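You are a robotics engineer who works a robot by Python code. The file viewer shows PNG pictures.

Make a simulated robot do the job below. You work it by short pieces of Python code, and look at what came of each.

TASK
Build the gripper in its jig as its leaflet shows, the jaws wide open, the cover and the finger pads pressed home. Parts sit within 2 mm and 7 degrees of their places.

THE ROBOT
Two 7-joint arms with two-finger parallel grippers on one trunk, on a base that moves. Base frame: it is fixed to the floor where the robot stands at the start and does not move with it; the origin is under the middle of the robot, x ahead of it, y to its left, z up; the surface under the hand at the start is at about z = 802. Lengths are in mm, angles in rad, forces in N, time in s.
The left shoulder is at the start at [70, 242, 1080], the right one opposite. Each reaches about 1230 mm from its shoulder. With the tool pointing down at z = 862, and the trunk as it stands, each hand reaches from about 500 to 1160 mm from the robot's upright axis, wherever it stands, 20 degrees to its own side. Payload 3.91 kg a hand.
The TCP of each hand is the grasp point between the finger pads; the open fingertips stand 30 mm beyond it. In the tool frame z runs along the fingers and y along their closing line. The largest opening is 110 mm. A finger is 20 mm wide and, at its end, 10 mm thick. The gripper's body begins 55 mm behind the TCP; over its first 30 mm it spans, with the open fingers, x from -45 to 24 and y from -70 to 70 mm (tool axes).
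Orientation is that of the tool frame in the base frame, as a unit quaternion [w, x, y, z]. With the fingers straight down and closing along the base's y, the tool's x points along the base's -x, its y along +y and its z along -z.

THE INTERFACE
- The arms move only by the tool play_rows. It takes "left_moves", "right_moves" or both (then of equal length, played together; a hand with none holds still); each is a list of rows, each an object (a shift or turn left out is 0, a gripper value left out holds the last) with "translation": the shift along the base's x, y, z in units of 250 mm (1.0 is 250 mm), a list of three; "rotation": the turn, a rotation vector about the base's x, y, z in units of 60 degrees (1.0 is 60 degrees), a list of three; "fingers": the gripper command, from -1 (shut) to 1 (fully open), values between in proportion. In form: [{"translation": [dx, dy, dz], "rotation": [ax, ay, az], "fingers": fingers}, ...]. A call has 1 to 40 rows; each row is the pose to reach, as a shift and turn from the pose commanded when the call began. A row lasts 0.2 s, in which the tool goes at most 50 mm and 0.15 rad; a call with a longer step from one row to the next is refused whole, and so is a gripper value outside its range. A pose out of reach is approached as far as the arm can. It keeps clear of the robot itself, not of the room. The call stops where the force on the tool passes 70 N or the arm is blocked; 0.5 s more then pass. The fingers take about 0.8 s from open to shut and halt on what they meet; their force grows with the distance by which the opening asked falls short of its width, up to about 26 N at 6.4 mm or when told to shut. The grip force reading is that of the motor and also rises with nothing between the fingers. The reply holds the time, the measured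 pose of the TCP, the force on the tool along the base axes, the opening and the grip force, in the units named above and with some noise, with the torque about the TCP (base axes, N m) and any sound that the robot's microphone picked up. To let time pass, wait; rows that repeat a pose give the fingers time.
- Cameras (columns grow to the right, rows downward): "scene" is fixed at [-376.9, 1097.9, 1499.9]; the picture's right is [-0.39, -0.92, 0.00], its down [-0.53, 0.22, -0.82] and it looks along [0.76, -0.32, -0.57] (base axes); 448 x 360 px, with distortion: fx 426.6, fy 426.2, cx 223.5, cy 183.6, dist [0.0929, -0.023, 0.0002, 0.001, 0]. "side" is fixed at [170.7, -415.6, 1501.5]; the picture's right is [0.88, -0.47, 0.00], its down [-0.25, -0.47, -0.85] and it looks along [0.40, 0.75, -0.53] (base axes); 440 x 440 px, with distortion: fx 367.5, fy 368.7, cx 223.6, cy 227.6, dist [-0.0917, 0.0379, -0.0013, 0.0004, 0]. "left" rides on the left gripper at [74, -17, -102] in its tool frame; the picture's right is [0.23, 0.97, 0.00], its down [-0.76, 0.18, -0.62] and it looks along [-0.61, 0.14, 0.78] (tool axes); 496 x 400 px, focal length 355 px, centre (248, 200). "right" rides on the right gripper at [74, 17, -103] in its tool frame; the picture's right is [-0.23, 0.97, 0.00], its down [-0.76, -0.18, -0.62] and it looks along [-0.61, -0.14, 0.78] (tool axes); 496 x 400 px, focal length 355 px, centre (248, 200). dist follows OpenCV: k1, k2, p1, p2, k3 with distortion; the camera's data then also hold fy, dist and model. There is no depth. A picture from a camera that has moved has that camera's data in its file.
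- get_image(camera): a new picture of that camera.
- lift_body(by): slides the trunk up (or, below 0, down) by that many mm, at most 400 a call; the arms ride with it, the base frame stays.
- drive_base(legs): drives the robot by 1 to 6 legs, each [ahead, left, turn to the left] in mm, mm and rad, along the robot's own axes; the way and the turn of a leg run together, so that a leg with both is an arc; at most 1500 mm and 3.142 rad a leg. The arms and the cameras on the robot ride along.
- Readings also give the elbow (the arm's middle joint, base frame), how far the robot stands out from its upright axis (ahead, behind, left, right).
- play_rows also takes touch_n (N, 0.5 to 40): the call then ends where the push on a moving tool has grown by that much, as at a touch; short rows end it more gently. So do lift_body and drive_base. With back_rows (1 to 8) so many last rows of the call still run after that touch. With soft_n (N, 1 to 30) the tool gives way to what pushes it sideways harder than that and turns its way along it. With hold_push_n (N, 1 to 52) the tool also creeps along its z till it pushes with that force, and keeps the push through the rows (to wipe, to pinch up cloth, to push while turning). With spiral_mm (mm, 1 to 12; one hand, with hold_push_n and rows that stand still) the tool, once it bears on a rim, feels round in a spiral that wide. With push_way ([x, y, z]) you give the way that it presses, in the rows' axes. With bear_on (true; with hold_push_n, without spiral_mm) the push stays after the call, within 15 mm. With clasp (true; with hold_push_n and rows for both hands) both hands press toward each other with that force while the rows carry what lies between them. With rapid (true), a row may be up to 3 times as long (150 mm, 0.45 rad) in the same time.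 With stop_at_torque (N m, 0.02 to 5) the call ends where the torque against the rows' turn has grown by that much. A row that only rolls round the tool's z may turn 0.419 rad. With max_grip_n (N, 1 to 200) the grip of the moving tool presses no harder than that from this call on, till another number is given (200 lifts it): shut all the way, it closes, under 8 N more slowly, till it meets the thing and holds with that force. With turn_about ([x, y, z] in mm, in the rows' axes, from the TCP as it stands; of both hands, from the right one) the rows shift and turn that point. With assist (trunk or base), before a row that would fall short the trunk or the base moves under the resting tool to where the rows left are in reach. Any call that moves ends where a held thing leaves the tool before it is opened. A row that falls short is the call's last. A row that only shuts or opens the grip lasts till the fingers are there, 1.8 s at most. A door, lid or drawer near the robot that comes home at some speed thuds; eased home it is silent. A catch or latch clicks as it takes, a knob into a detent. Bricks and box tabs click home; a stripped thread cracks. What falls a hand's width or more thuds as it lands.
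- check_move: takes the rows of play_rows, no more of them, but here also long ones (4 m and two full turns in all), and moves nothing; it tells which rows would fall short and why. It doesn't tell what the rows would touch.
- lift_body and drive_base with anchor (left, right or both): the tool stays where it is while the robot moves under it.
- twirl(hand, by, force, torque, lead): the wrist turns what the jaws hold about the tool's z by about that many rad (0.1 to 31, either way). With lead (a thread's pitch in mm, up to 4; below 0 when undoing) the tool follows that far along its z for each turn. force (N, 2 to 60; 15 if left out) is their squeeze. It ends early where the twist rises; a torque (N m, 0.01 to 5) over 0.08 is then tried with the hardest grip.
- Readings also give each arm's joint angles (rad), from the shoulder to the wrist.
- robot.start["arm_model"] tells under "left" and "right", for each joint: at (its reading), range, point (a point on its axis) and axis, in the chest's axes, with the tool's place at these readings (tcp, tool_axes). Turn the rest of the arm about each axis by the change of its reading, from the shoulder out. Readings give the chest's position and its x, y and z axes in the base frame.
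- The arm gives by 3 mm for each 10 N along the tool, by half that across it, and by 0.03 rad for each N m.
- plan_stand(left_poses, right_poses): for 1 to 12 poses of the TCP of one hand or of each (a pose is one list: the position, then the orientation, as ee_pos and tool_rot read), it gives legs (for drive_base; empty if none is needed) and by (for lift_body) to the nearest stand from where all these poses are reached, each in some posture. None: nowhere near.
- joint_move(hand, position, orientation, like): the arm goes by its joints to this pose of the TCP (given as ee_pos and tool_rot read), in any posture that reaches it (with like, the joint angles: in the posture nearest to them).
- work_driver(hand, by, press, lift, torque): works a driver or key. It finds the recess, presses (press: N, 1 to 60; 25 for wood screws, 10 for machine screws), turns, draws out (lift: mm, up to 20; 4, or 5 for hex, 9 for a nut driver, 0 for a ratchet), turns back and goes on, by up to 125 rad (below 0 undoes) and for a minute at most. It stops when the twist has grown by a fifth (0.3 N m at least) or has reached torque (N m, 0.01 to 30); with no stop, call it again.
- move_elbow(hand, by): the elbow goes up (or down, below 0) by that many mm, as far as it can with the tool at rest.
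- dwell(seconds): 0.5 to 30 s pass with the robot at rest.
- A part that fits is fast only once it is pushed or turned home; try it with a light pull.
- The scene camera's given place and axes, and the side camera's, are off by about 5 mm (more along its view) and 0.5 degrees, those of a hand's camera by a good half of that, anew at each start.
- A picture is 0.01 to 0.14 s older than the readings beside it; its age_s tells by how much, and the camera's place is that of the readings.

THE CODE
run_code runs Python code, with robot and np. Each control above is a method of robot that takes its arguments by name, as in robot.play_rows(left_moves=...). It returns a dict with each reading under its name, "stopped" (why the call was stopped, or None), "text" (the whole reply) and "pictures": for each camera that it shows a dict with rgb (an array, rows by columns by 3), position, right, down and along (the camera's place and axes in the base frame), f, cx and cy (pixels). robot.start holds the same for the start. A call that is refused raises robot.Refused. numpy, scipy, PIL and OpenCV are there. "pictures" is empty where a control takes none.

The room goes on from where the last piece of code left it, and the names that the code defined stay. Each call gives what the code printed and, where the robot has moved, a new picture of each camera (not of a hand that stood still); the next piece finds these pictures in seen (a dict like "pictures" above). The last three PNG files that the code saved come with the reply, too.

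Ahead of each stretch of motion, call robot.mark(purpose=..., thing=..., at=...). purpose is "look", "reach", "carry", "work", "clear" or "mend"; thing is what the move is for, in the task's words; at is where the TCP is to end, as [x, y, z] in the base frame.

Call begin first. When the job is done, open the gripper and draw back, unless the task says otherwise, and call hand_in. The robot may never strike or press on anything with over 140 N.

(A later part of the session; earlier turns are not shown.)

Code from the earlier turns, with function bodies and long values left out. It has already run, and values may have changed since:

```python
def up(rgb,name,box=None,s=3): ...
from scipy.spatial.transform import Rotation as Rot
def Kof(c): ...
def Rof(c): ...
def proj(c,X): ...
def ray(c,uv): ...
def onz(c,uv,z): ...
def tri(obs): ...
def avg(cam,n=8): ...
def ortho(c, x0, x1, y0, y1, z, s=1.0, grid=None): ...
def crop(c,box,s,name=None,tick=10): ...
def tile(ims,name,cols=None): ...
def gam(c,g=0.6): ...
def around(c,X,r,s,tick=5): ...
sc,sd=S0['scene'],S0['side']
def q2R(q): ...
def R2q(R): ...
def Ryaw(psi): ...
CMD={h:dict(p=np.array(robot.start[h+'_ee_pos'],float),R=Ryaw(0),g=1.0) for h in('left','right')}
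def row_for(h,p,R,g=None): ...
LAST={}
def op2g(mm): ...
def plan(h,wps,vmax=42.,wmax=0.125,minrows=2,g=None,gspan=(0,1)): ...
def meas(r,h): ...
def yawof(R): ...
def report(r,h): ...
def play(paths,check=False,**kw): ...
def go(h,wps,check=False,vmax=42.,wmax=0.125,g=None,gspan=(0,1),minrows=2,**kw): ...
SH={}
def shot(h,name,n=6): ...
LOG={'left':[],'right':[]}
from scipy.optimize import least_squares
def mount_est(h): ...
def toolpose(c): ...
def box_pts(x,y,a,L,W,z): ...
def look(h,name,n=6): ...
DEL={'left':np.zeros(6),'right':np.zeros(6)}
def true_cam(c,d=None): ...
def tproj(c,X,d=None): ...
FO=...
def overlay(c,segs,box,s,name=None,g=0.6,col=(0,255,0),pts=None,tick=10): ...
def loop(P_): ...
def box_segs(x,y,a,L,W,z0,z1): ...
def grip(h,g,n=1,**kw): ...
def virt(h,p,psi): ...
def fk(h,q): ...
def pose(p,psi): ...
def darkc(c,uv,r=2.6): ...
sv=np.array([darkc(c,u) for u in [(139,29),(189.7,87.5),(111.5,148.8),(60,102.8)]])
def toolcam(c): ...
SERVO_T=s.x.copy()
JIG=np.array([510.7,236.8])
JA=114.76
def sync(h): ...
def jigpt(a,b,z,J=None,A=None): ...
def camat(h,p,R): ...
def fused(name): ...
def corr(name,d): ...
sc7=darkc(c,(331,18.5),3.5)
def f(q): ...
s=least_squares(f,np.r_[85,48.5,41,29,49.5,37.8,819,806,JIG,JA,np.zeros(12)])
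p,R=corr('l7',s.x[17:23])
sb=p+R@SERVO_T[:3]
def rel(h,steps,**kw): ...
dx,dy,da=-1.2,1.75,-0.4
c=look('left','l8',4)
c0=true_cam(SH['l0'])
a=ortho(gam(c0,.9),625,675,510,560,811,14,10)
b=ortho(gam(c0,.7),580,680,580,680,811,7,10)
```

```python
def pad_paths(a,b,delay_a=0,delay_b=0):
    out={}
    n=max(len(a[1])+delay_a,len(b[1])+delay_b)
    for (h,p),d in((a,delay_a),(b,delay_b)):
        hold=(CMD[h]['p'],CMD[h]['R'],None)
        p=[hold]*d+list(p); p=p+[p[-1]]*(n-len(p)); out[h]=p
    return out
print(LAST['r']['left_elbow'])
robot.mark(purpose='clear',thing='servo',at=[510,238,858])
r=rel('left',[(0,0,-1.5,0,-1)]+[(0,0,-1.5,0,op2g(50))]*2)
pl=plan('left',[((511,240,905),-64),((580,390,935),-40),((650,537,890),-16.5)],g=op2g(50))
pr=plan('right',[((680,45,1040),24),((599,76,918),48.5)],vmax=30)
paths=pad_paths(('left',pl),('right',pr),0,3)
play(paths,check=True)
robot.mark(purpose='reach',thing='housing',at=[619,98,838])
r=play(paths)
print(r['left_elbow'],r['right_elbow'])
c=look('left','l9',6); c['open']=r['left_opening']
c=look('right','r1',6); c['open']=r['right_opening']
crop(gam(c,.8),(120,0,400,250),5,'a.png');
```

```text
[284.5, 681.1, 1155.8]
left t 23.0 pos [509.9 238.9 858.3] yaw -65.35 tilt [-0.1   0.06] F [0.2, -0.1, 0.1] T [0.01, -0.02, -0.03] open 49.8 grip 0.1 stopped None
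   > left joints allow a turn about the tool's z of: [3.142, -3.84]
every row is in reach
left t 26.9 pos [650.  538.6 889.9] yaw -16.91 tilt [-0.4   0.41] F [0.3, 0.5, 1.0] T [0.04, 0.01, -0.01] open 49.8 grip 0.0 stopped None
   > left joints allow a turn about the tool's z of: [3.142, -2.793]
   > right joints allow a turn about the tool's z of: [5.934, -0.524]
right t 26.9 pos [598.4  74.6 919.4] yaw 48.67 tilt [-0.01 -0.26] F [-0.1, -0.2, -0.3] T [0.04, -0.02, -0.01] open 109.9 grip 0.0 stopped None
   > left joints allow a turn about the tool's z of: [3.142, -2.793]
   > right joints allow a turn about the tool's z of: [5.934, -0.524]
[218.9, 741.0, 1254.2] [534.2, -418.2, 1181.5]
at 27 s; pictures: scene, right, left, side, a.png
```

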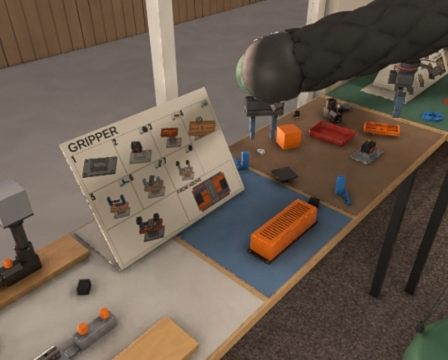

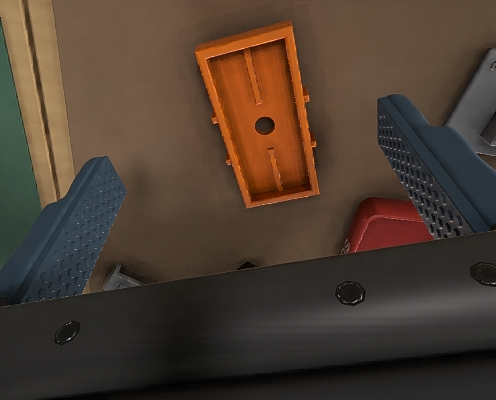

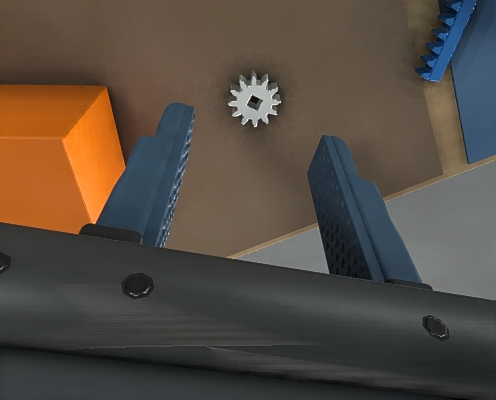

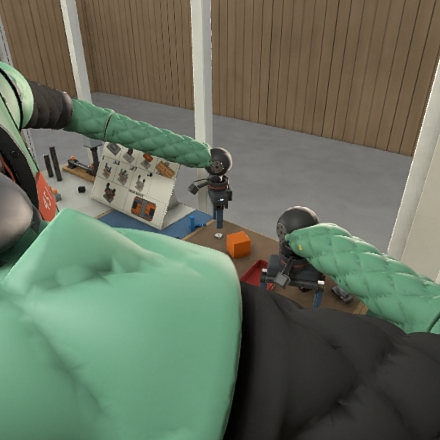

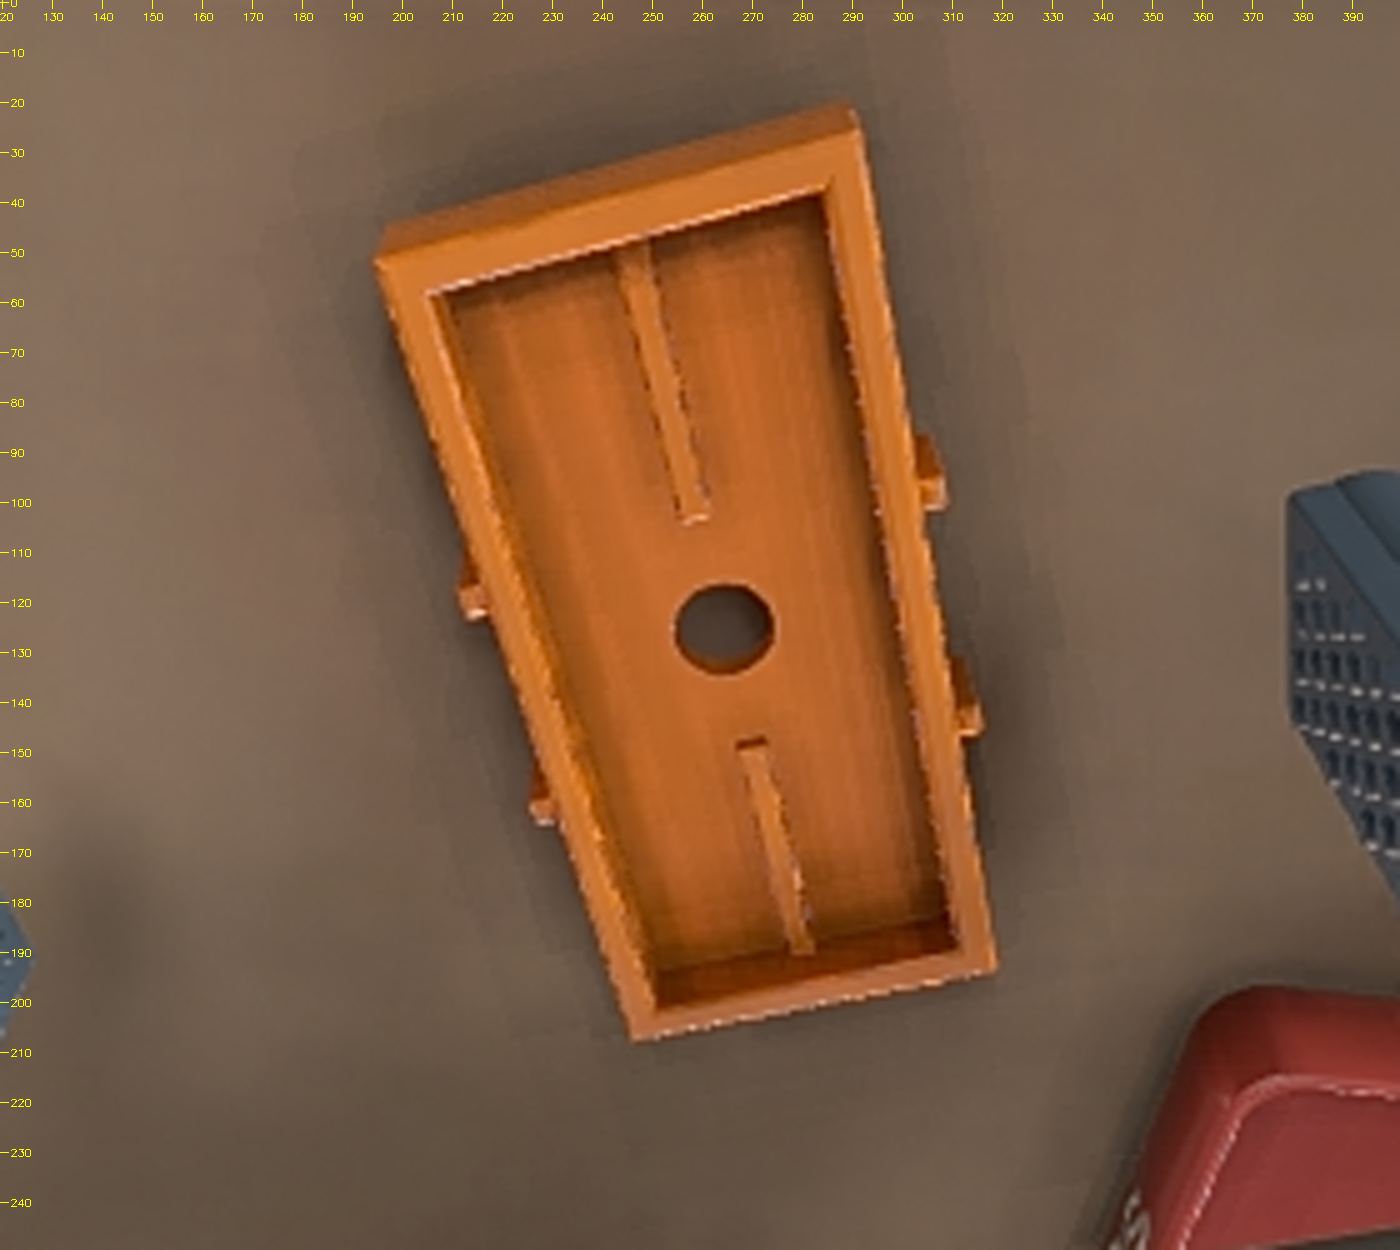

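```python
for h in LOG: print(mount_est(h)[0],mount_est(h)[2].std(0))
print(mount_est('right')[2])
c=SH['r1']; cc=camat('right',*fused('r1')); print(fused('r1')[0],toolpose(c)[0])
HO=[(194.3,51.3),(291.7,25.5),(319,193.3),(246,207.8)]; HI=[(205,58.5),(284.7,37.5),(311.3,189),(251,201.7)]
def rectinfo(X):
    return X.mean(0),[round(float(np.linalg.norm(X[i]-X[(i+1)%4])),2) for i in range(4)],round(float(np.degrees(np.arctan2(*(X[2]+X[3]-X[0]-X[1])[[1,0]]))),2),round(float(np.degrees(np.arctan2(*(X[1]+X[2]-X[0]-X[3])[[1,0]]))),2)
for z in (820,823,826):
    print(z,rectinfo(onz(cc,HO,z)),rectinfo(onz(cc,HI,z)))
for z in (808,810,812,814,816):
    print(z,onz(cc,[(264.3,125.2)],z),np.linalg.norm(np.diff(onz(cc,[(254.2,125.2),(274.4,125.2)],z),axis=0)),onz(cc,[(251,193.3),(309,182.3)],z).ravel())
print(onz(cc,HI,823))
print('ribs',onz(cc,[(211.3,118),(212.7,124),(308,94),(309,101),(225.5,160),(226.7,165),(315.5,140),(316.5,146)],823))
print('rail',onz(cc,[(256,104.5),(261.5,103),(266.7,149.5),(272.7,148.3),(277.5,190.5),(282.7,189.5)],815))
for z in (806,808,810): print(z,onz(cc,[(197,44),(289.5,20)],z).ravel())
print(onz(cc,HO,823))
crop(gam(c,.8),(430,30,496,170),8,'a.png');
```

```text
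[  73.16  -17.11 -103.17] [0.45 1.13 0.76]
[  74.17   18.33 -103.22] [0.77 0.64 0.57]
[[  74.94   17.69 -103.79]
 [  73.4    18.97 -102.65]]
[597.6   75.26 918.84] [596.81  75.93 918.29]
820 (array([612.47, 102.59, 820.  ]), [53.07, 111.91, 53.21, 112.48], 49.77, 139.86) (array([612.49, 102.62, 820.  ]), [44.1, 102.02, 43.58, 102.87], 49.86, 140.26)
823 (array([611.3 , 101.57, 823.  ]), [52.27, 110.23, 52.41, 110.79], 49.77, 139.86) (array([611.32, 101.59, 823.  ]), [43.44, 100.49, 42.93, 101.33], 49.86, 140.26)
826 (array([610.13, 100.55, 826.  ]), [51.47, 108.55, 51.61, 109.1], 49.77, 139.86) (array([610.15, 100.57, 826.  ]), [42.78, 98.96, 42.27, 99.78], 49.86, 140.26)
808 [[613.53 103.37 808.  ]] 13.148051176311972 [663.6  128.92 808.   630.72 157.37 808.  ]
810 [[612.79 102.72 810.  ]] 13.02391955085209 [662.38 128.03 810.   629.81 156.21 810.  ]
812 [[612.04 102.07 812.  ]] 12.899787925392166 [661.16 127.14 812.   628.9  155.05 812.  ]
814 [[611.29 101.42 814.  ]] 12.775656299932153 [659.94 126.25 814.   627.99 153.89 814.  ]
816 [[610.54 100.78 816.  ]] 12.651524674472206 [658.72 125.36 816.   627.08 152.73 816.  ]
[[595.36  48.98 823.  ]
 [562.23  77.07 823.  ]
 [627.21 153.73 823.  ]
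 [660.48 126.61 823.  ]]
ribs [[622.65  69.97 823.  ]
 [625.47  72.72 823.  ]
 [577.89 107.   823.  ]
 [580.69 110.25 823.  ]
 [642.19  92.98 823.  ]
 [644.93  95.72 823.  ]
 [597.34 130.44 823.  ]
 [600.13 133.82 823.  ]]
rail [[602.95  88.74 815.  ]
 [600.25  90.87 815.  ]
 [623.93 112.97 815.  ]
 [620.91 115.63 815.  ]
 [646.16 139.78 815.  ]
 [643.29 142.24 815.  ]]
806 [596.44  42.35 806.   556.16  77.19 806.  ]
808 [595.86  42.27 808.   555.95  76.79 808.  ]
810 [595.28  42.2  810.   555.75  76.4  810.  ]
[[595.5   42.43 823.  ]
 [555.73  76.34 823.  ]
 [626.86 160.55 823.  ]
 [667.11 126.97 823.  ]]
at 27 s; pictures: a.png
```

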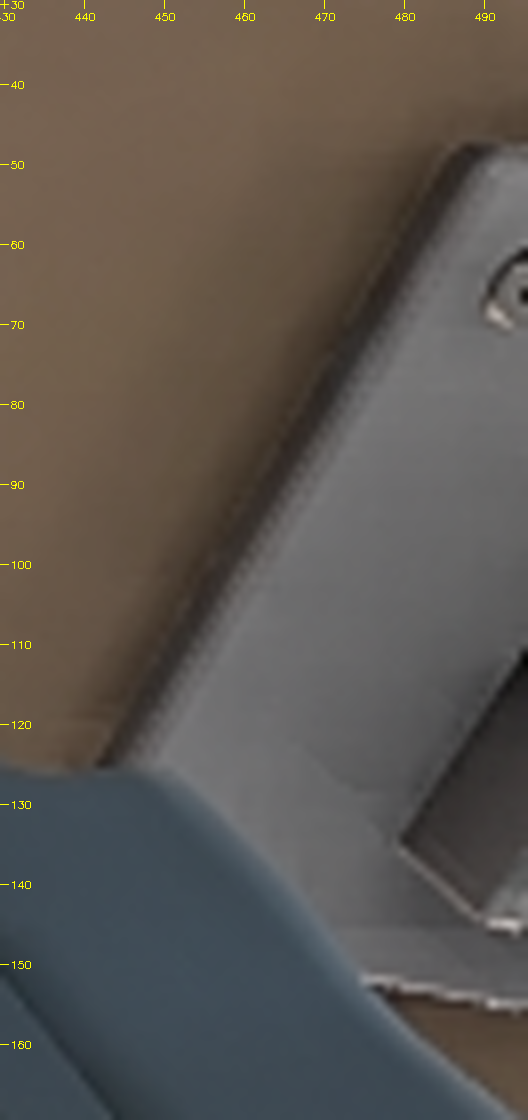

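```python
JIG=np.array([510.6,237.1]); JA=114.7
print(proj(cc,[jigpt(-42.5,24.27,807.3),jigpt(-42.5,-24.27,807.3),jigpt(-25.2,-18.95,806.3),jigpt(-25.2,-18.95,819.5)]))
off=CMD['right']['p']-fused('r1')[0]; print(off)
tgt=np.array([612,102.2,838.])+off*[.7,.7,0]
r=go('right',[(tgt+[-2,-3,40],49.7),(tgt,49.7)],vmax=28,g=op2g(72),gspan=(0,.7))
c=look('right','r2',4); c['open']=r['right_opening']
print(toolpose(c)[0])
crop(gam(c,.8),(120,0,400,280),5,'a.png');
```

```text
[[490.61  66.01]
 [446.77 138.64]
 [474.13 135.36]
 [484.41 145.17]]
[ 1.4   0.74 -0.84]
right t 28.3 pos [613.2 102.  840.2] yaw 49.80 tilt [-0.05  0.1 ] F [0.1, 0.1, 0.9] T [-0.02, -0.01, -0.02] open 72.1 grip 0.0 stopped None
   > right joints allow a turn about the tool's z of: [6.109, -0.524]
[611.18 102.48 837.48]
at 28 s; pictures: scene, right, side, a.png
```

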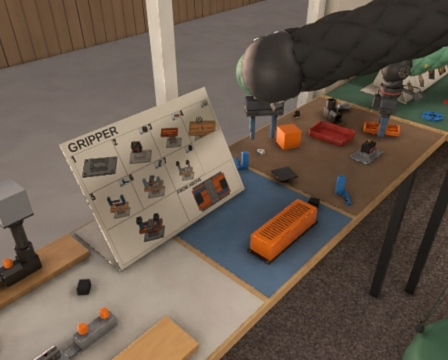

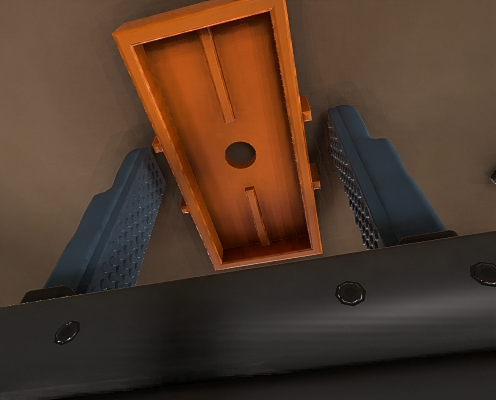

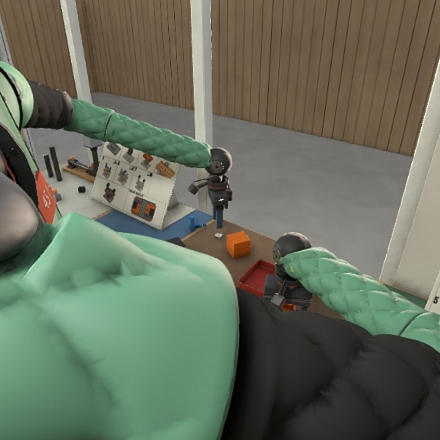

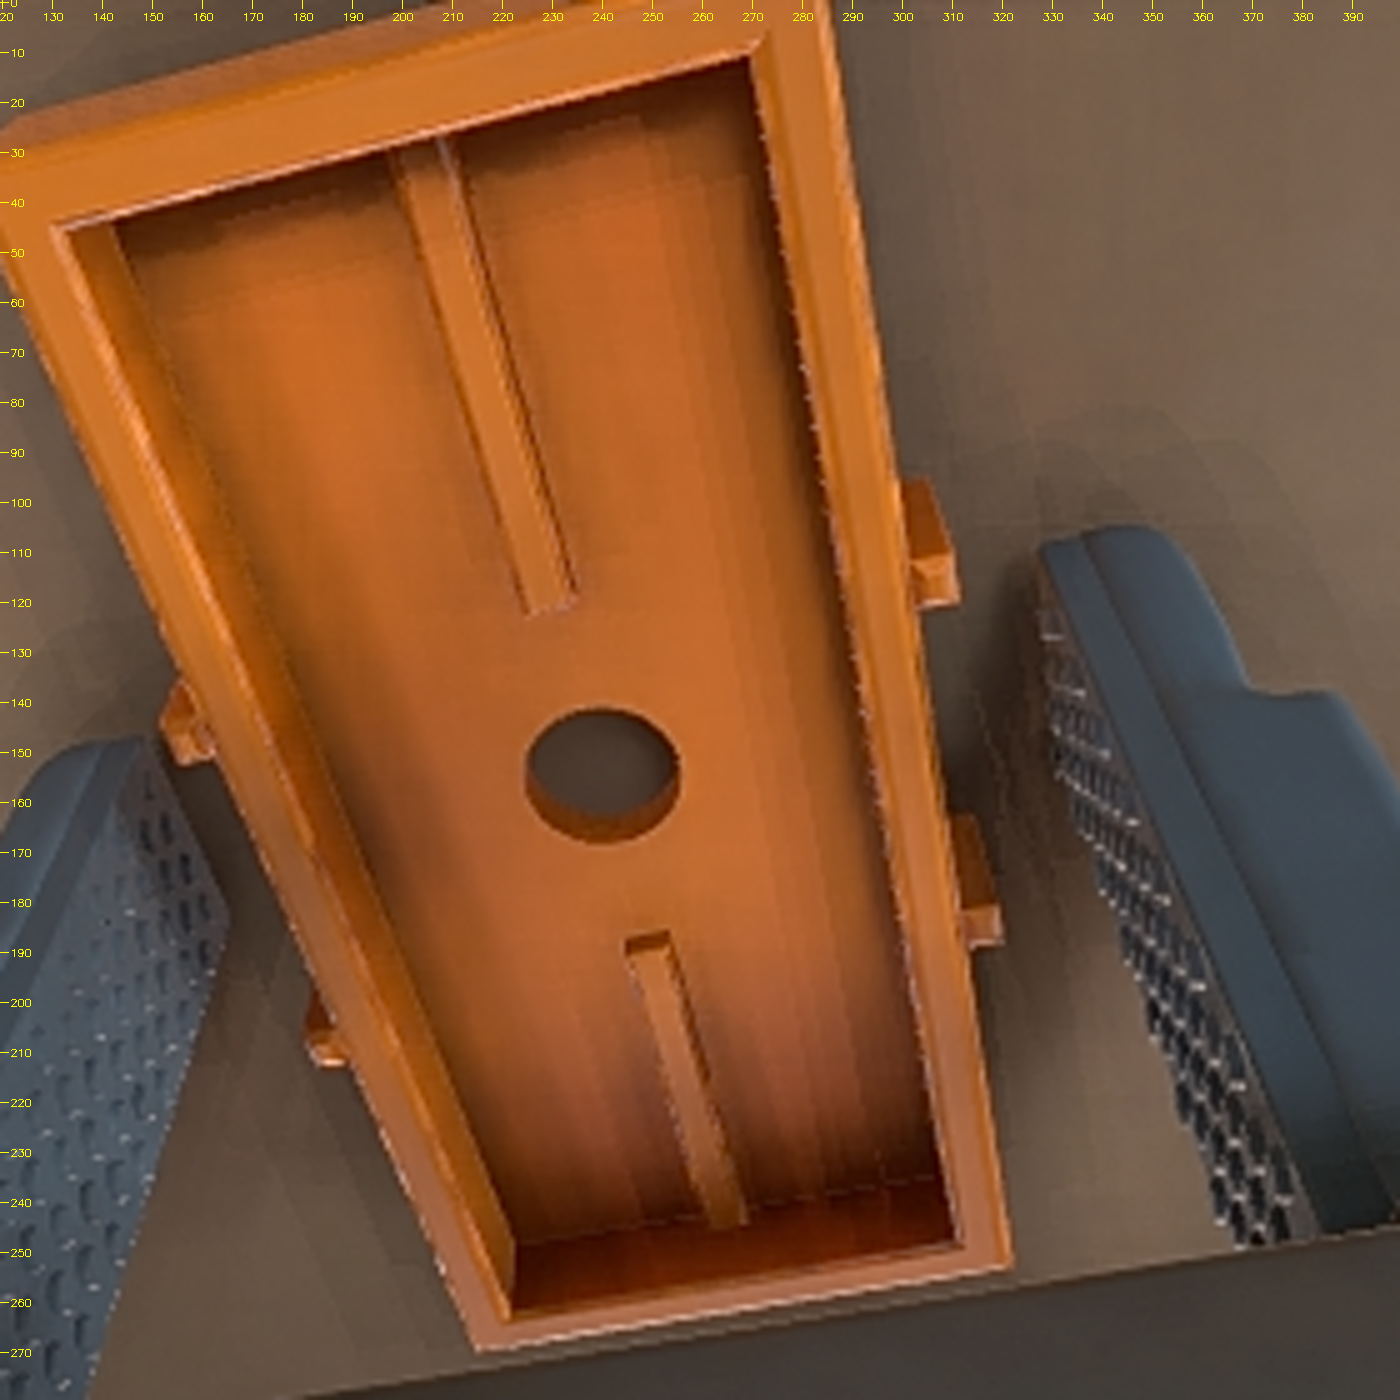

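```python
def frame(J,A):
    return lambda a,b,z: jigpt(a,b,z,J,A)
SIG=np.array([.9,.9,.9,.13,.13,.13])
def vcam(h,p,R,d):
    old=DEL[h]; DEL[h]=d; c=virt(h,p,R); DEL[h]=old; return c
TOOLV=lambda h,d: vcam(h,np.zeros(3),np.eye(3),d)
FO['right']+=[('r2',1,-36,(148,146.5)),('r2',-1,-36,(165.7,183)),('r2',1,36,(327,108.5))]
def f(q):
    d=q[:6]; oL,oW,iL,iW,zr,zf=q[6:12]; hp=frame(q[12:14],q[14]); d1,d2=q[15:21],q[21:27]
    c1=vcam('right',*corr('r1',d1),d); c2=vcam('right',*corr('r2',d2),d); ct=TOOLV('right',d)
    o=[(-1,-1),(-1,1),(1,1),(1,-1)]
    res=[(proj(c1,[hp(a*oL/2,b*oW/2,zr) for a,b in o])-HO).ravel()/.5,
         (proj(c1,[hp(a*iL/2,b*iW/2,zr) for a,b in o])-HI).ravel()/.7,
         (proj(c1,[hp(0,0,zf),hp(iL/2,-iW/2,zf),hp(iL/2,iW/2,zf)])-[(264.3,125.2),(251,193.3),(309,182.3)]).ravel()/.5,
         (proj(c2,[hp(a*iL/2,b*iW/2,zr) for a,b in o])-[(131.8,45.7),(269.5,10.7),(311,247.5),(221.7,263)]).ravel()/.8,
         (proj(c2,[hp(a*oL/2,b*oW/2,zr) for a,b in o[2:]])-[(322.3,253),(214.5,270)]).ravel()/.6,
         (proj(c2,[hp(0,0,zf),hp(iL/2,-iW/2,zf),hp(iL/2,iW/2,zf)])-[(240.2,154.5),(222.5,249),(308,234.5)]).ravel()/.6,
         (proj(c1,[jigpt(-42.5,24.27,807.3),jigpt(-25.2,-18.95,806.3)])-[(495.8,66),(479.5,135)]).ravel()/1.,
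         d1/SIG,d2/SIG,d[:3]/3,d[3:]/.3,[(q[27]-29)/1.2]]
    for n,sx,y,uv in FO['right']: res.append((proj(ct,[sx*9.69,y+np.sign(y)*.96,q[27]])[0]-uv)/.6)
    return np.concatenate(res)
s=least_squares(f,np.r_[DEL['right'],110,52,101,43,823,814,612,102,49.8,np.zeros(12),29]); print(DEL['right']);print(s.x); print(s.fun)
print(np.sqrt(np.diag(np.linalg.inv(s.jac.T@s.jac))))
p,R=corr('r2',s.x[21:27]); print(p,yawof(R),'housing in tool',R.T@(np.r_[s.x[12:14],s.x[10]]-p))
```

```text
[-0.6   3.5   2.95  0.17  0.1  -0.09]
[ -0.7    3.69   4.33   0.11   0.    -0.11 107.36  50.92  98.22  41.67 826.46 817.66 610.54  99.51  49.74   0.98  -0.1   -0.78  -0.05  -0.07  -0.01   0.62
  -1.31  -0.27   0.01   0.03  -0.03  30.18]
[-0.18  0.62  0.07 -0.22  0.03  0.45 -0.13 -0.57  0.76 -0.4  -0.71 -0.11 -0.09  0.82 -0.28 -0.59  0.36  0.22 -0.39  0.49  1.07 -0.68  0.24 -0.06 -0.16 -0.4
 -0.19  0.69 -0.34 -0.93 -0.17  0.46  0.25  0.11 -0.49  0.86 -0.04 -0.85  0.38 -0.19 -0.36 -0.66 -1.28  0.53  1.09 -0.11 -0.87 -0.35 -0.5  -0.08  0.69 -1.46
 -0.3   0.07  0.23 -0.19 -0.23  1.23  1.44  0.38  0.01 -0.36  0.98  0.11  0.46 -0.02 -1.35  0.63  0.05  0.66 -1.19  0.4   0.34 -0.64  0.96 -0.46  0.66]
[0.53 0.57 0.96 0.22 0.2  0.1  1.72 0.84 1.64 0.71 2.77 2.93 1.23 0.99 0.16 0.54 0.65 0.81 0.12 0.12 0.1  0.46 0.58 0.87 0.13 0.13 0.11 0.89]
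[612.81 100.93 838.57] 49.75615364924356 housing in tool [ 2.57  0.8  12.1 ]
at 28 s; pictures: none, as the robot has not moved
```

```python
DEL['right']=s.x[:6].copy()
r=rel('right',[(-1.6,-.9,-.5,0,op2g(62)),(-1.6,-.9,-.5,0,-1)])
c=look('right','r3',4); c['open']=r['right_opening']
print(toolpose(c)[0])
crop(gam(c,.8),(100,0,380,280),5,'a.png');
```

```text
right t 29.5 pos [609.6 100.3 838.2] yaw 49.80 tilt [-0.15  0.06] F [1.0, -0.2, 0.7] T [0.04, 0.0, -0.01] open 51.3 grip 25.8 stopped None
   > right joints allow a turn about the tool's z of: [6.109, -0.524]
[608.71 100.9  838.76]
at 30 s; pictures: scene, right, side, a.png
```

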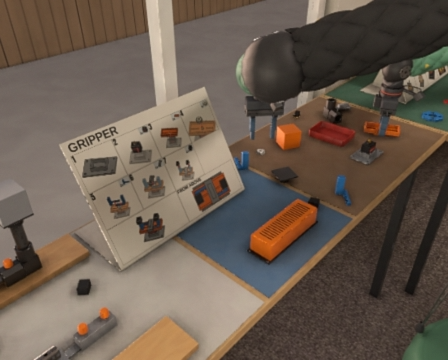

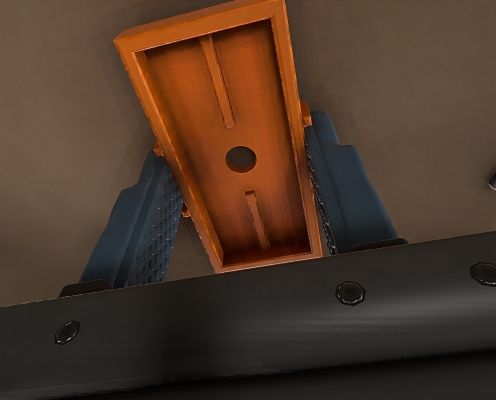

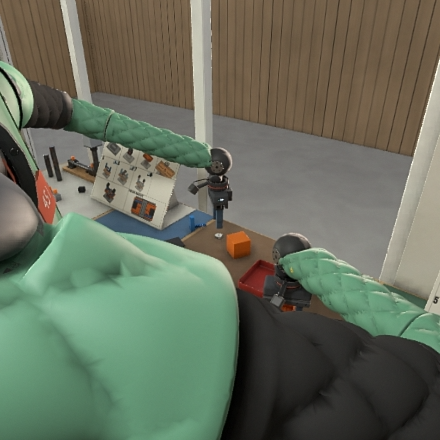

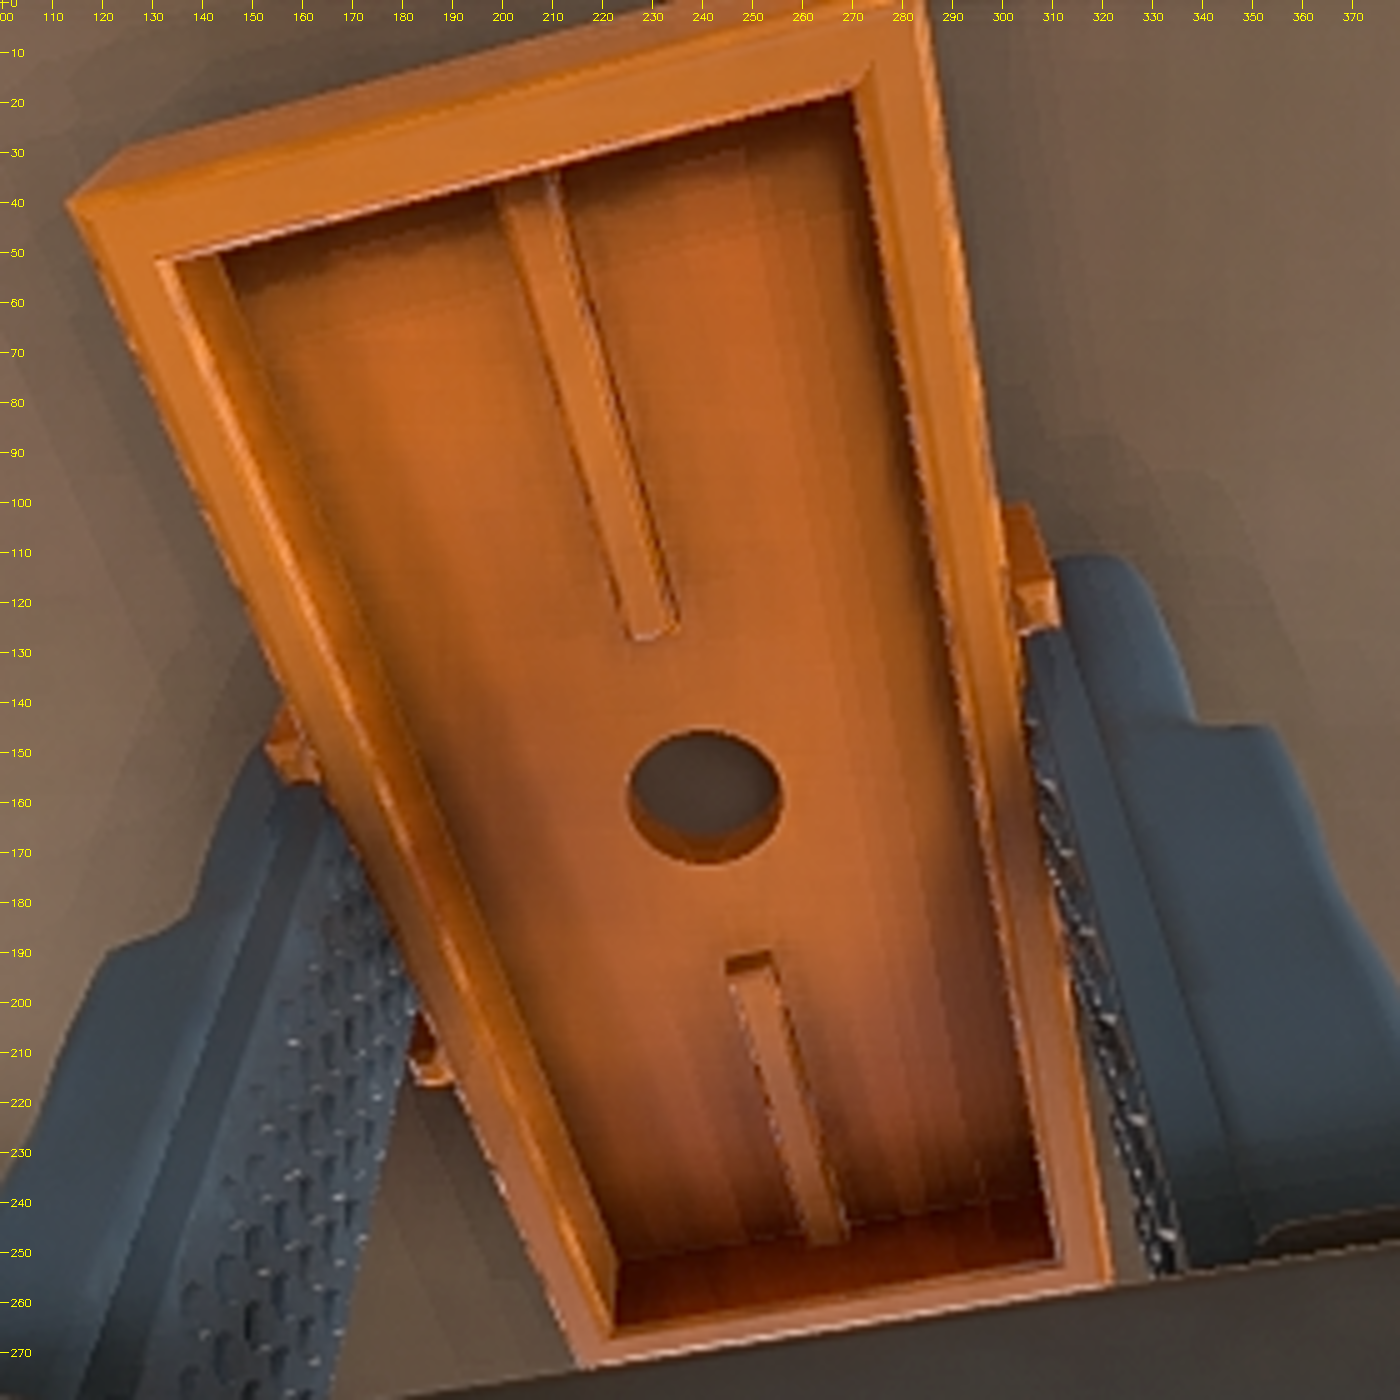

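```python
def show_jig(h,p,psi):
    v=virt(h,p,psi)
    print(p,psi,'screws',proj(v,box_pts(*JIG,JA,85,48.5,807.3)).round().tolist(),'servo',proj(v,box_pts(*JIG,JA,40,28,843)).round().tolist())
for p,psi in (((560,195,915),85),((565,205,915),90),((555,215,915),95),((570,215,915),95),((560,230,915),105),((555,180,915),75)):
    show_jig('right',p,psi)
```

```text
(560, 195, 915) 85 screws [[265.0, 99.0], [331.0, 41.0], [405.0, 142.0], [343.0, 182.0]] servo [[308.0, 141.0], [353.0, 108.0], [391.0, 158.0], [349.0, 185.0]]
(565, 205, 915) 90 screws [[268.0, 83.0], [341.0, 28.0], [404.0, 139.0], [338.0, 177.0]] servo [[311.0, 128.0], [359.0, 97.0], [392.0, 152.0], [347.0, 177.0]]
(555, 215, 915) 95 screws [[249.0, 70.0], [326.0, 20.0], [381.0, 140.0], [314.0, 173.0]] servo [[289.0, 119.0], [338.0, 91.0], [368.0, 150.0], [322.0, 173.0]]
(570, 215, 915) 95 screws [[275.0, 67.0], [354.0, 16.0], [405.0, 137.0], [336.0, 171.0]] servo [[318.0, 115.0], [369.0, 87.0], [396.0, 147.0], [348.0, 170.0]]
(560, 230, 915) 105 screws [[261.0, 45.0], [348.0, 6.0], [377.0, 140.0], [306.0, 165.0]] servo [[298.0, 99.0], [353.0, 78.0], [369.0, 145.0], [320.0, 162.0]]
(555, 180, 915) 75 screws [[271.0, 119.0], [326.0, 55.0], [419.0, 137.0], [362.0, 185.0]] servo [[316.0, 156.0], [354.0, 119.0], [403.0, 159.0], [365.0, 190.0]]
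at 30 s; pictures: none, as the robot has not moved
```

```python
show_jig('right',(587,210,912),92)
robot.mark(purpose='carry',thing='housing',at=[511,237,872])
r=go('right',[((609,103,870),52),((587,210,912),92)],vmax=35)
c=look('right','r4',6); c['open']=r['right_opening']
print(toolpose(c)[0])
crop(gam(c,.7),(290,0,496,200),7,'a.png');
crop(gam(c,.8),(100,0,380,280),5,'b.png');
```

```text
(587, 210, 912) 92 screws [[305.0, 70.0], [386.0, 14.0], [438.0, 134.0], [367.0, 171.0]] servo [[353.0, 117.0], [407.0, 86.0], [434.0, 145.0], [384.0, 170.0]]
right t 32.2 pos [588.6 206.2 912.7] yaw 91.78 tilt [0.08 0.08] F [-0.2, 0.0, -0.7] T [0.0, 0.0, -0.03] open 51.3 grip 25.2 stopped None
   > right joints allow a turn about the tool's z of: [6.109, 0.0]
[587.95 206.61 913.05]
at 32 s; pictures: scene, right, side, a.png, b.png
```

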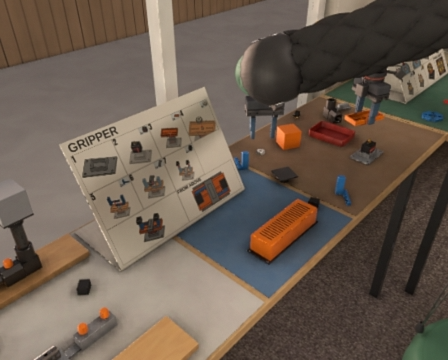

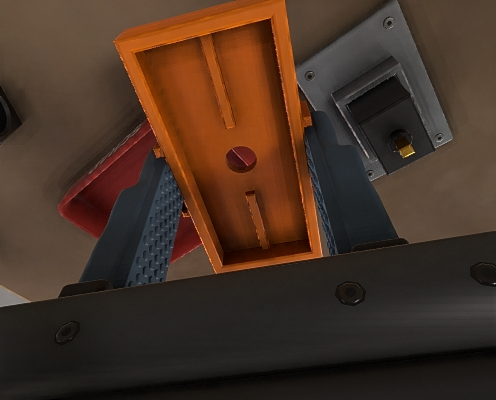

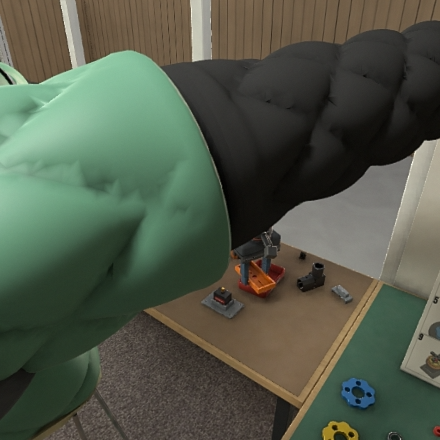

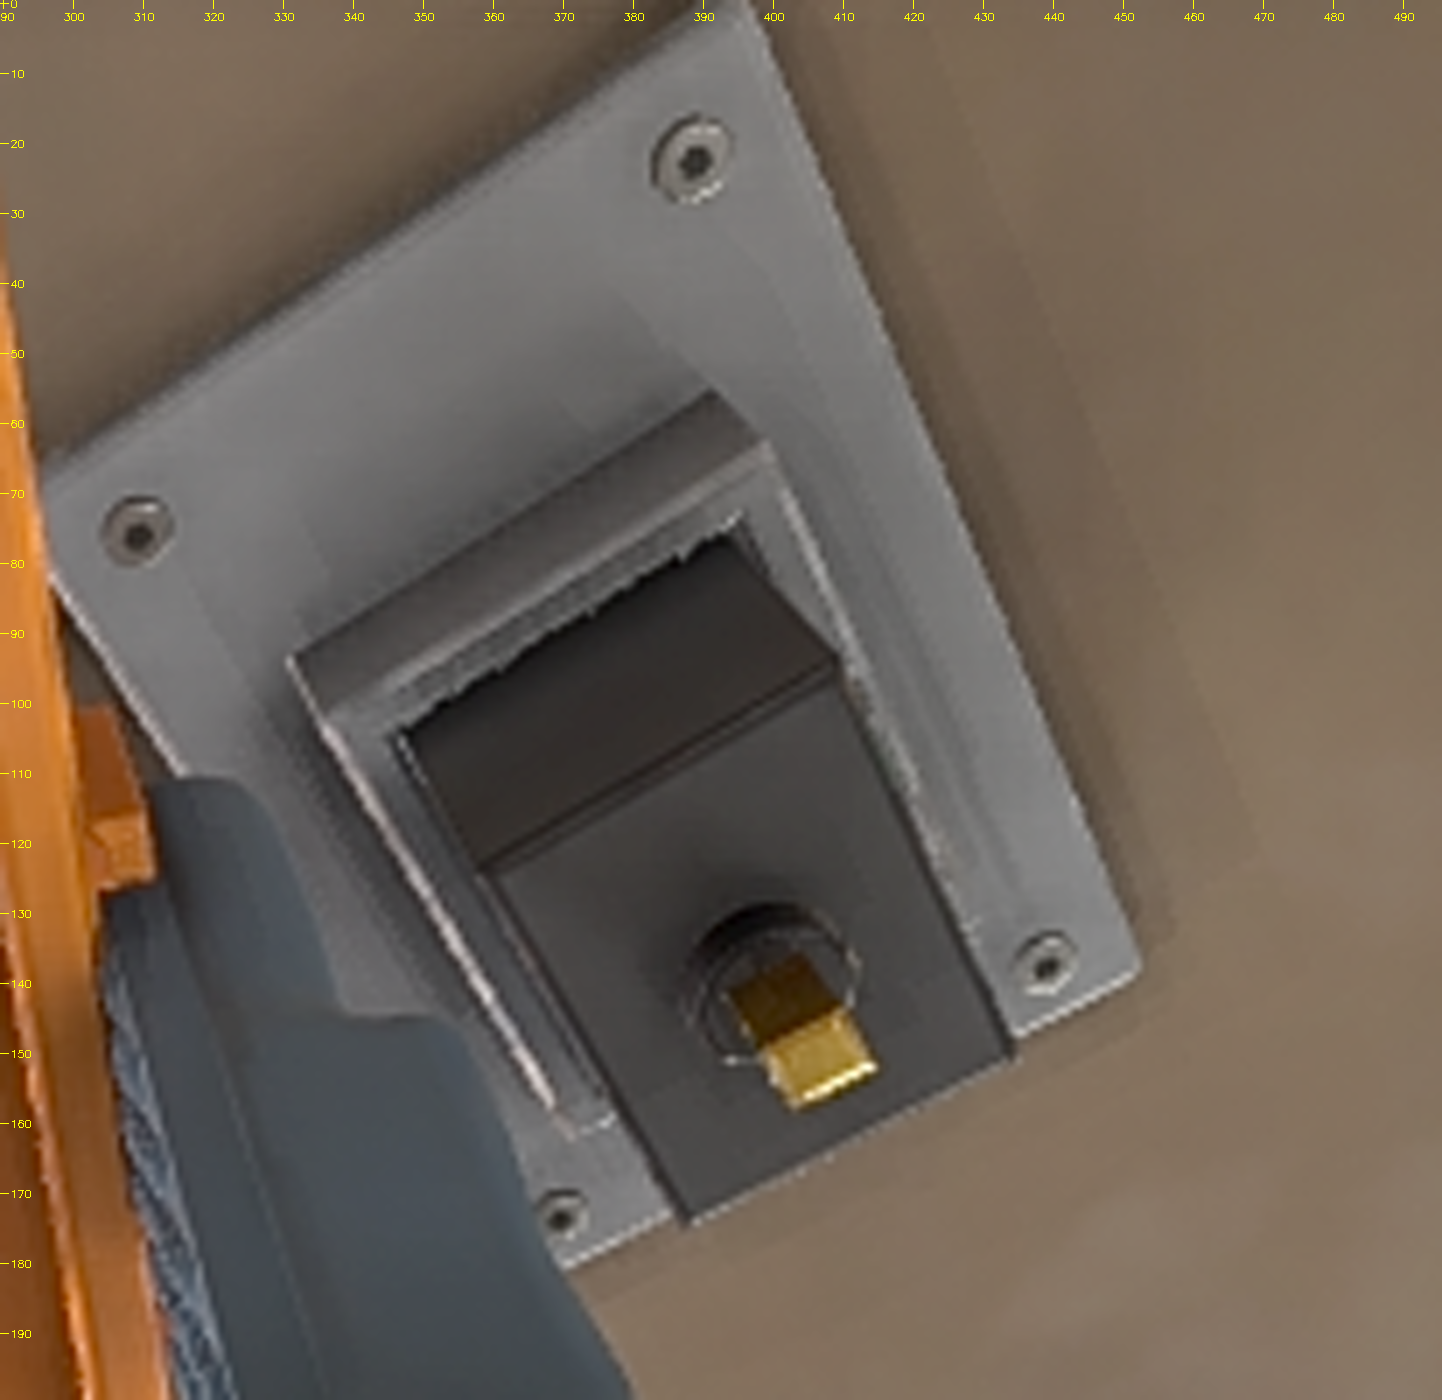

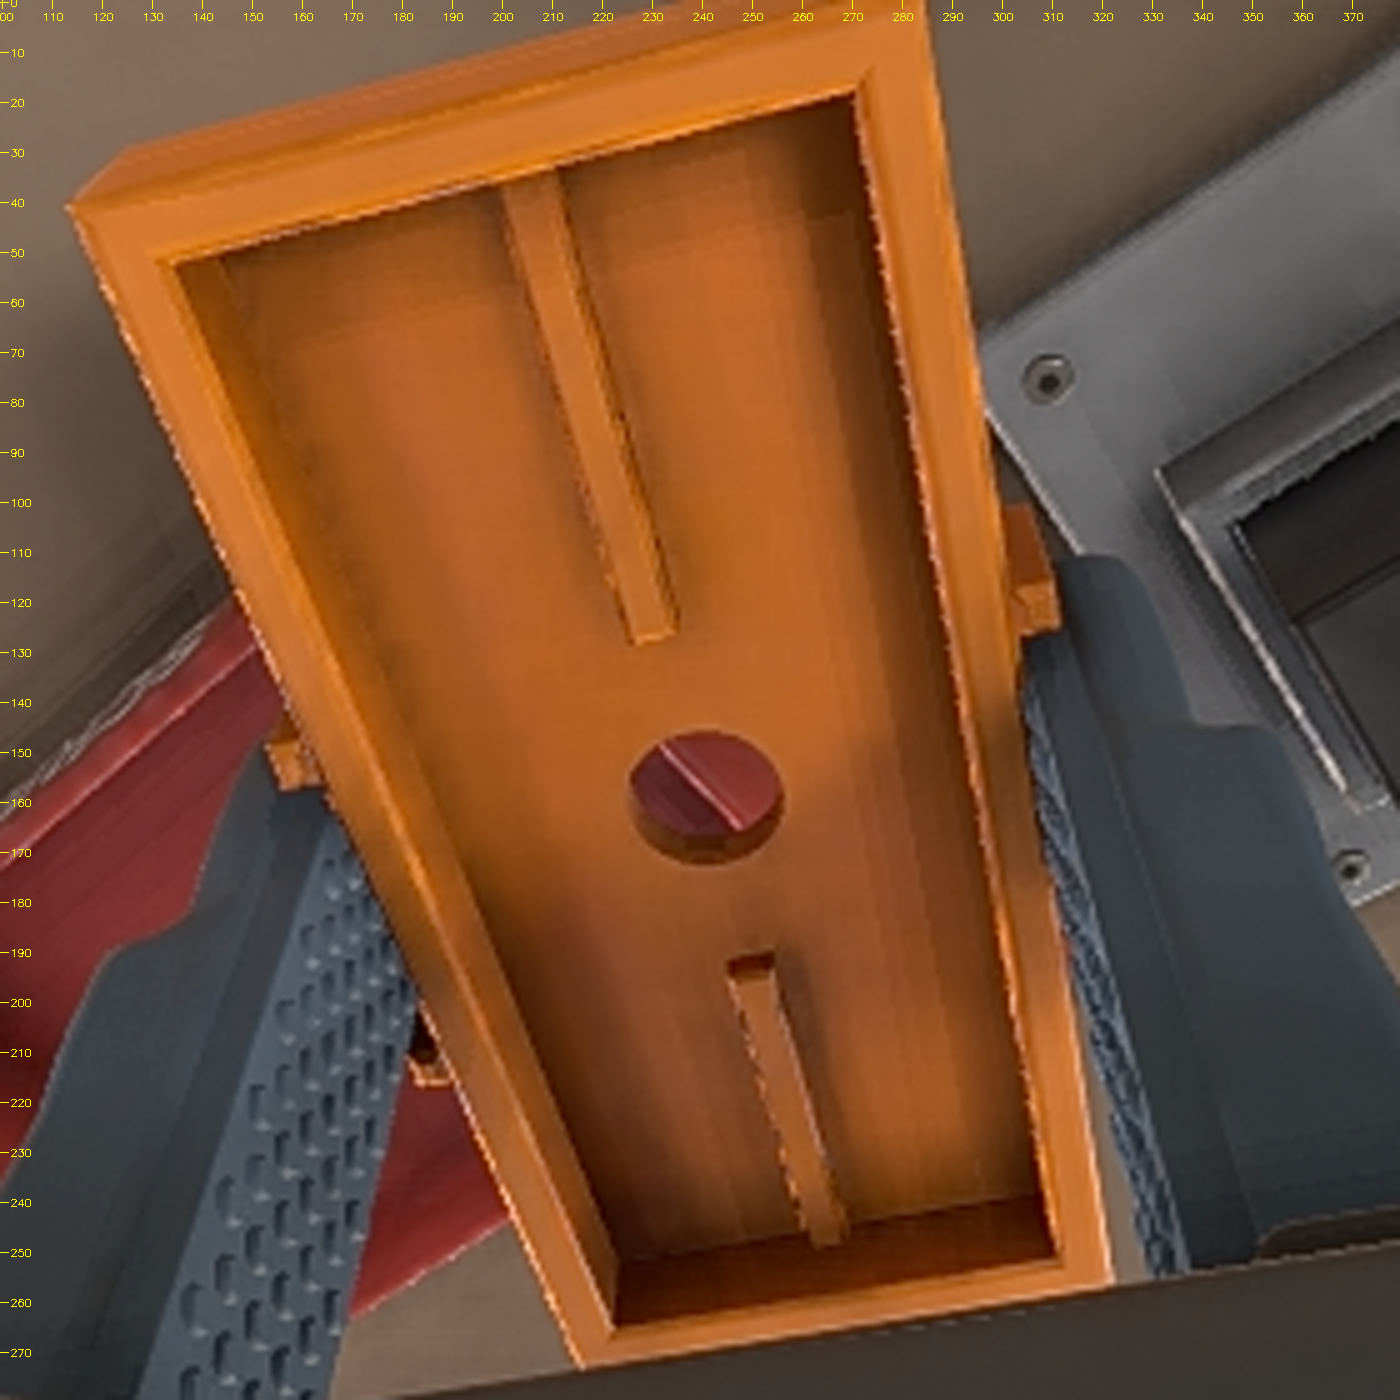

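```python
c=SH['r4']
sv4=np.array([darkc(c,u,3) for u in [(309.5,76),(388.7,22.5),(439,137.7),(369.7,173.5)]])
def f(q):
    d=q[:6]; d4=q[6:12]; S=q[12:14]; sa=q[14]; zt,zs,ws=q[15:18]
    c4=vcam('right',*corr('r4',d4),d); ct=TOOLV('right',d)
    o=[(-1,-1),(-1,1),(1,1),(1,-1)]
    sp=frame(S,sa)
    hx=q[18:21]; Rh=Rot.from_euler('zyx',q[21:24],degrees=True).as_matrix(); oL,iL,iW,dep=q[24:28]
    hp=lambda a,b,z: hx+Rh@np.array([-a,b,z])
    res=[(proj(c4,[jigpt(a*42.52,b*24.27,807.3) for a,b in o])-sv4).ravel()/.25,
         (proj(c4,[sp(a*20,b*14,zt-.7) for a,b in o])-[(358.3,123.7),(409.5,94),(434.7,150.3),(387.7,174.7)]).ravel()/.5,
         (proj(c4,[sp(a*ws/2,b*ws/2,zs-.5) for a,b in o])-[(397.5,149),(409.5,143.3),(415,152),(403.3,158.3)]).ravel()/.6,
         (proj(ct,[hp(a*iL/2,b*iW/2,.7) for a,b in o])-[(134.3,52.3),(270.3,17.5),(311,251),(222.2,266.3)]).ravel()/.6,
         (proj(ct,[hp(a*oL/2,b*26,.7) for a,b in (o[0],o[2],o[3])])-[(112.7,40.7),(322.3,256.5),(215.7,273.5)]).ravel()/.6,
         (proj(ct,[hp(0,0,dep),hp(iL/2,-iW/2,dep),hp(iL/2,iW/2,dep)])-[(240.7,159),(223,252),(307.7,238.3)]).ravel()/.6,
         d4/SIG/1.5,(d-DEL['right'])/[.5,.5,1,.2,.2,.1],(S-JIG)/.5,[(zt-843.4)/.5,(sa-JA)/1,hx[1]/.2,q[21]/.2,q[22]/.3,q[23]/.15]]
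    return np.concatenate(res)
s=least_squares(f,np.r_[DEL['right'],np.zeros(6),JIG,JA,843,857,6,0,0,15,0,0,0,110,100,42,9]); print(s.x); print(s.fun)
print(np.sqrt(np.diag(np.linalg.inv(s.jac.T@s.jac))))
p,R=corr('r4',s.x[6:12]); print(p,yawof(R),CMD['right']['p'])
```

```text
[ -0.41   3.32   3.65   0.09   0.09  -0.09   1.03  -2.05   1.23   0.1    0.08   0.08 510.21 237.69 114.66 843.55 857.2    6.39  -0.67   0.04  12.76   0.01
  -0.02   0.09 109.59 100.48  42.47   9.74]
[ 0.04 -0.42 -0.27  0.19  0.15  0.24  0.35  0.28 -1.24  0.42  0.17 -0.52  1.02 -0.01 -1.19  0.06  0.9   0.69  1.36 -0.64 -0.43 -0.25 -1.12 -0.31 -0.47 -0.23
 -0.48  0.34 -0.06  1.18  0.02 -0.98  0.43 -0.3   0.01  0.32 -0.66 -0.34 -0.12  0.85  0.37 -0.3   1.04 -0.63  0.76 -1.52  0.91  0.5   0.4   0.39  0.57 -0.75
 -0.68 -0.11  0.45  0.2  -0.78  1.18  0.3  -0.04  0.2   0.04 -0.08  0.59]
[0.47 0.33 0.83 0.15 0.12 0.09 0.41 0.64 0.89 0.17 0.16 0.11 0.21 0.28 0.3  0.4  0.47 0.23 0.71 0.19 1.05 0.12 0.24 0.14 0.76 0.69 0.31 0.32]
[589.3  204.35 914.1 ] 91.84731637868472 [587. 210. 912.]
at 32 s; pictures: none, as the robot has not moved
```

```python
DEL['right']=s.x[:6].copy(); HOUS_T=s.x[18:21].copy(); SERVO=s.x[12:14].copy()
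Rg=Ryaw(114.66)
tgt=np.r_[SERVO,886.]-Rg@np.r_[HOUS_T[:2],0]
off=CMD['right']['p']-(p+fused('r4')[0])/2; print(tgt,off)
r=go('right',[(tgt+off+[14,-5,22],112),(tgt+off+[0,0,10],114.75),(tgt+off,114.75)],vmax=28)
c=look('right','r5',6); c['open']=r['right_opening']
print(toolpose(c)[0])
crop(gam(c,.7),(215,135,267,183),20,'a.png',5);
```

```text
[510.53 237.1  886.  ] [-1.79  4.62 -1.49]
right t 32.8 pos [588.2 208.6 912.8] yaw 91.78 tilt [ 0.49 -0.15] F [0.2, 0.0, -0.9] T [0.0, 0.0, -0.03] open 51.3 grip 26.0 stopped None
   > right hand out of reach, approached as far as the arm can: row 1 (row 1: joint 7 at its end (1 is at the shoulder); short by 13.0 mm and 0.052 rad)
   > right joints allow a turn about the tool's z of: [6.109, 0.0]
[586.19 207.69 912.61]
at 33 s; pictures: scene, side, a.png
```

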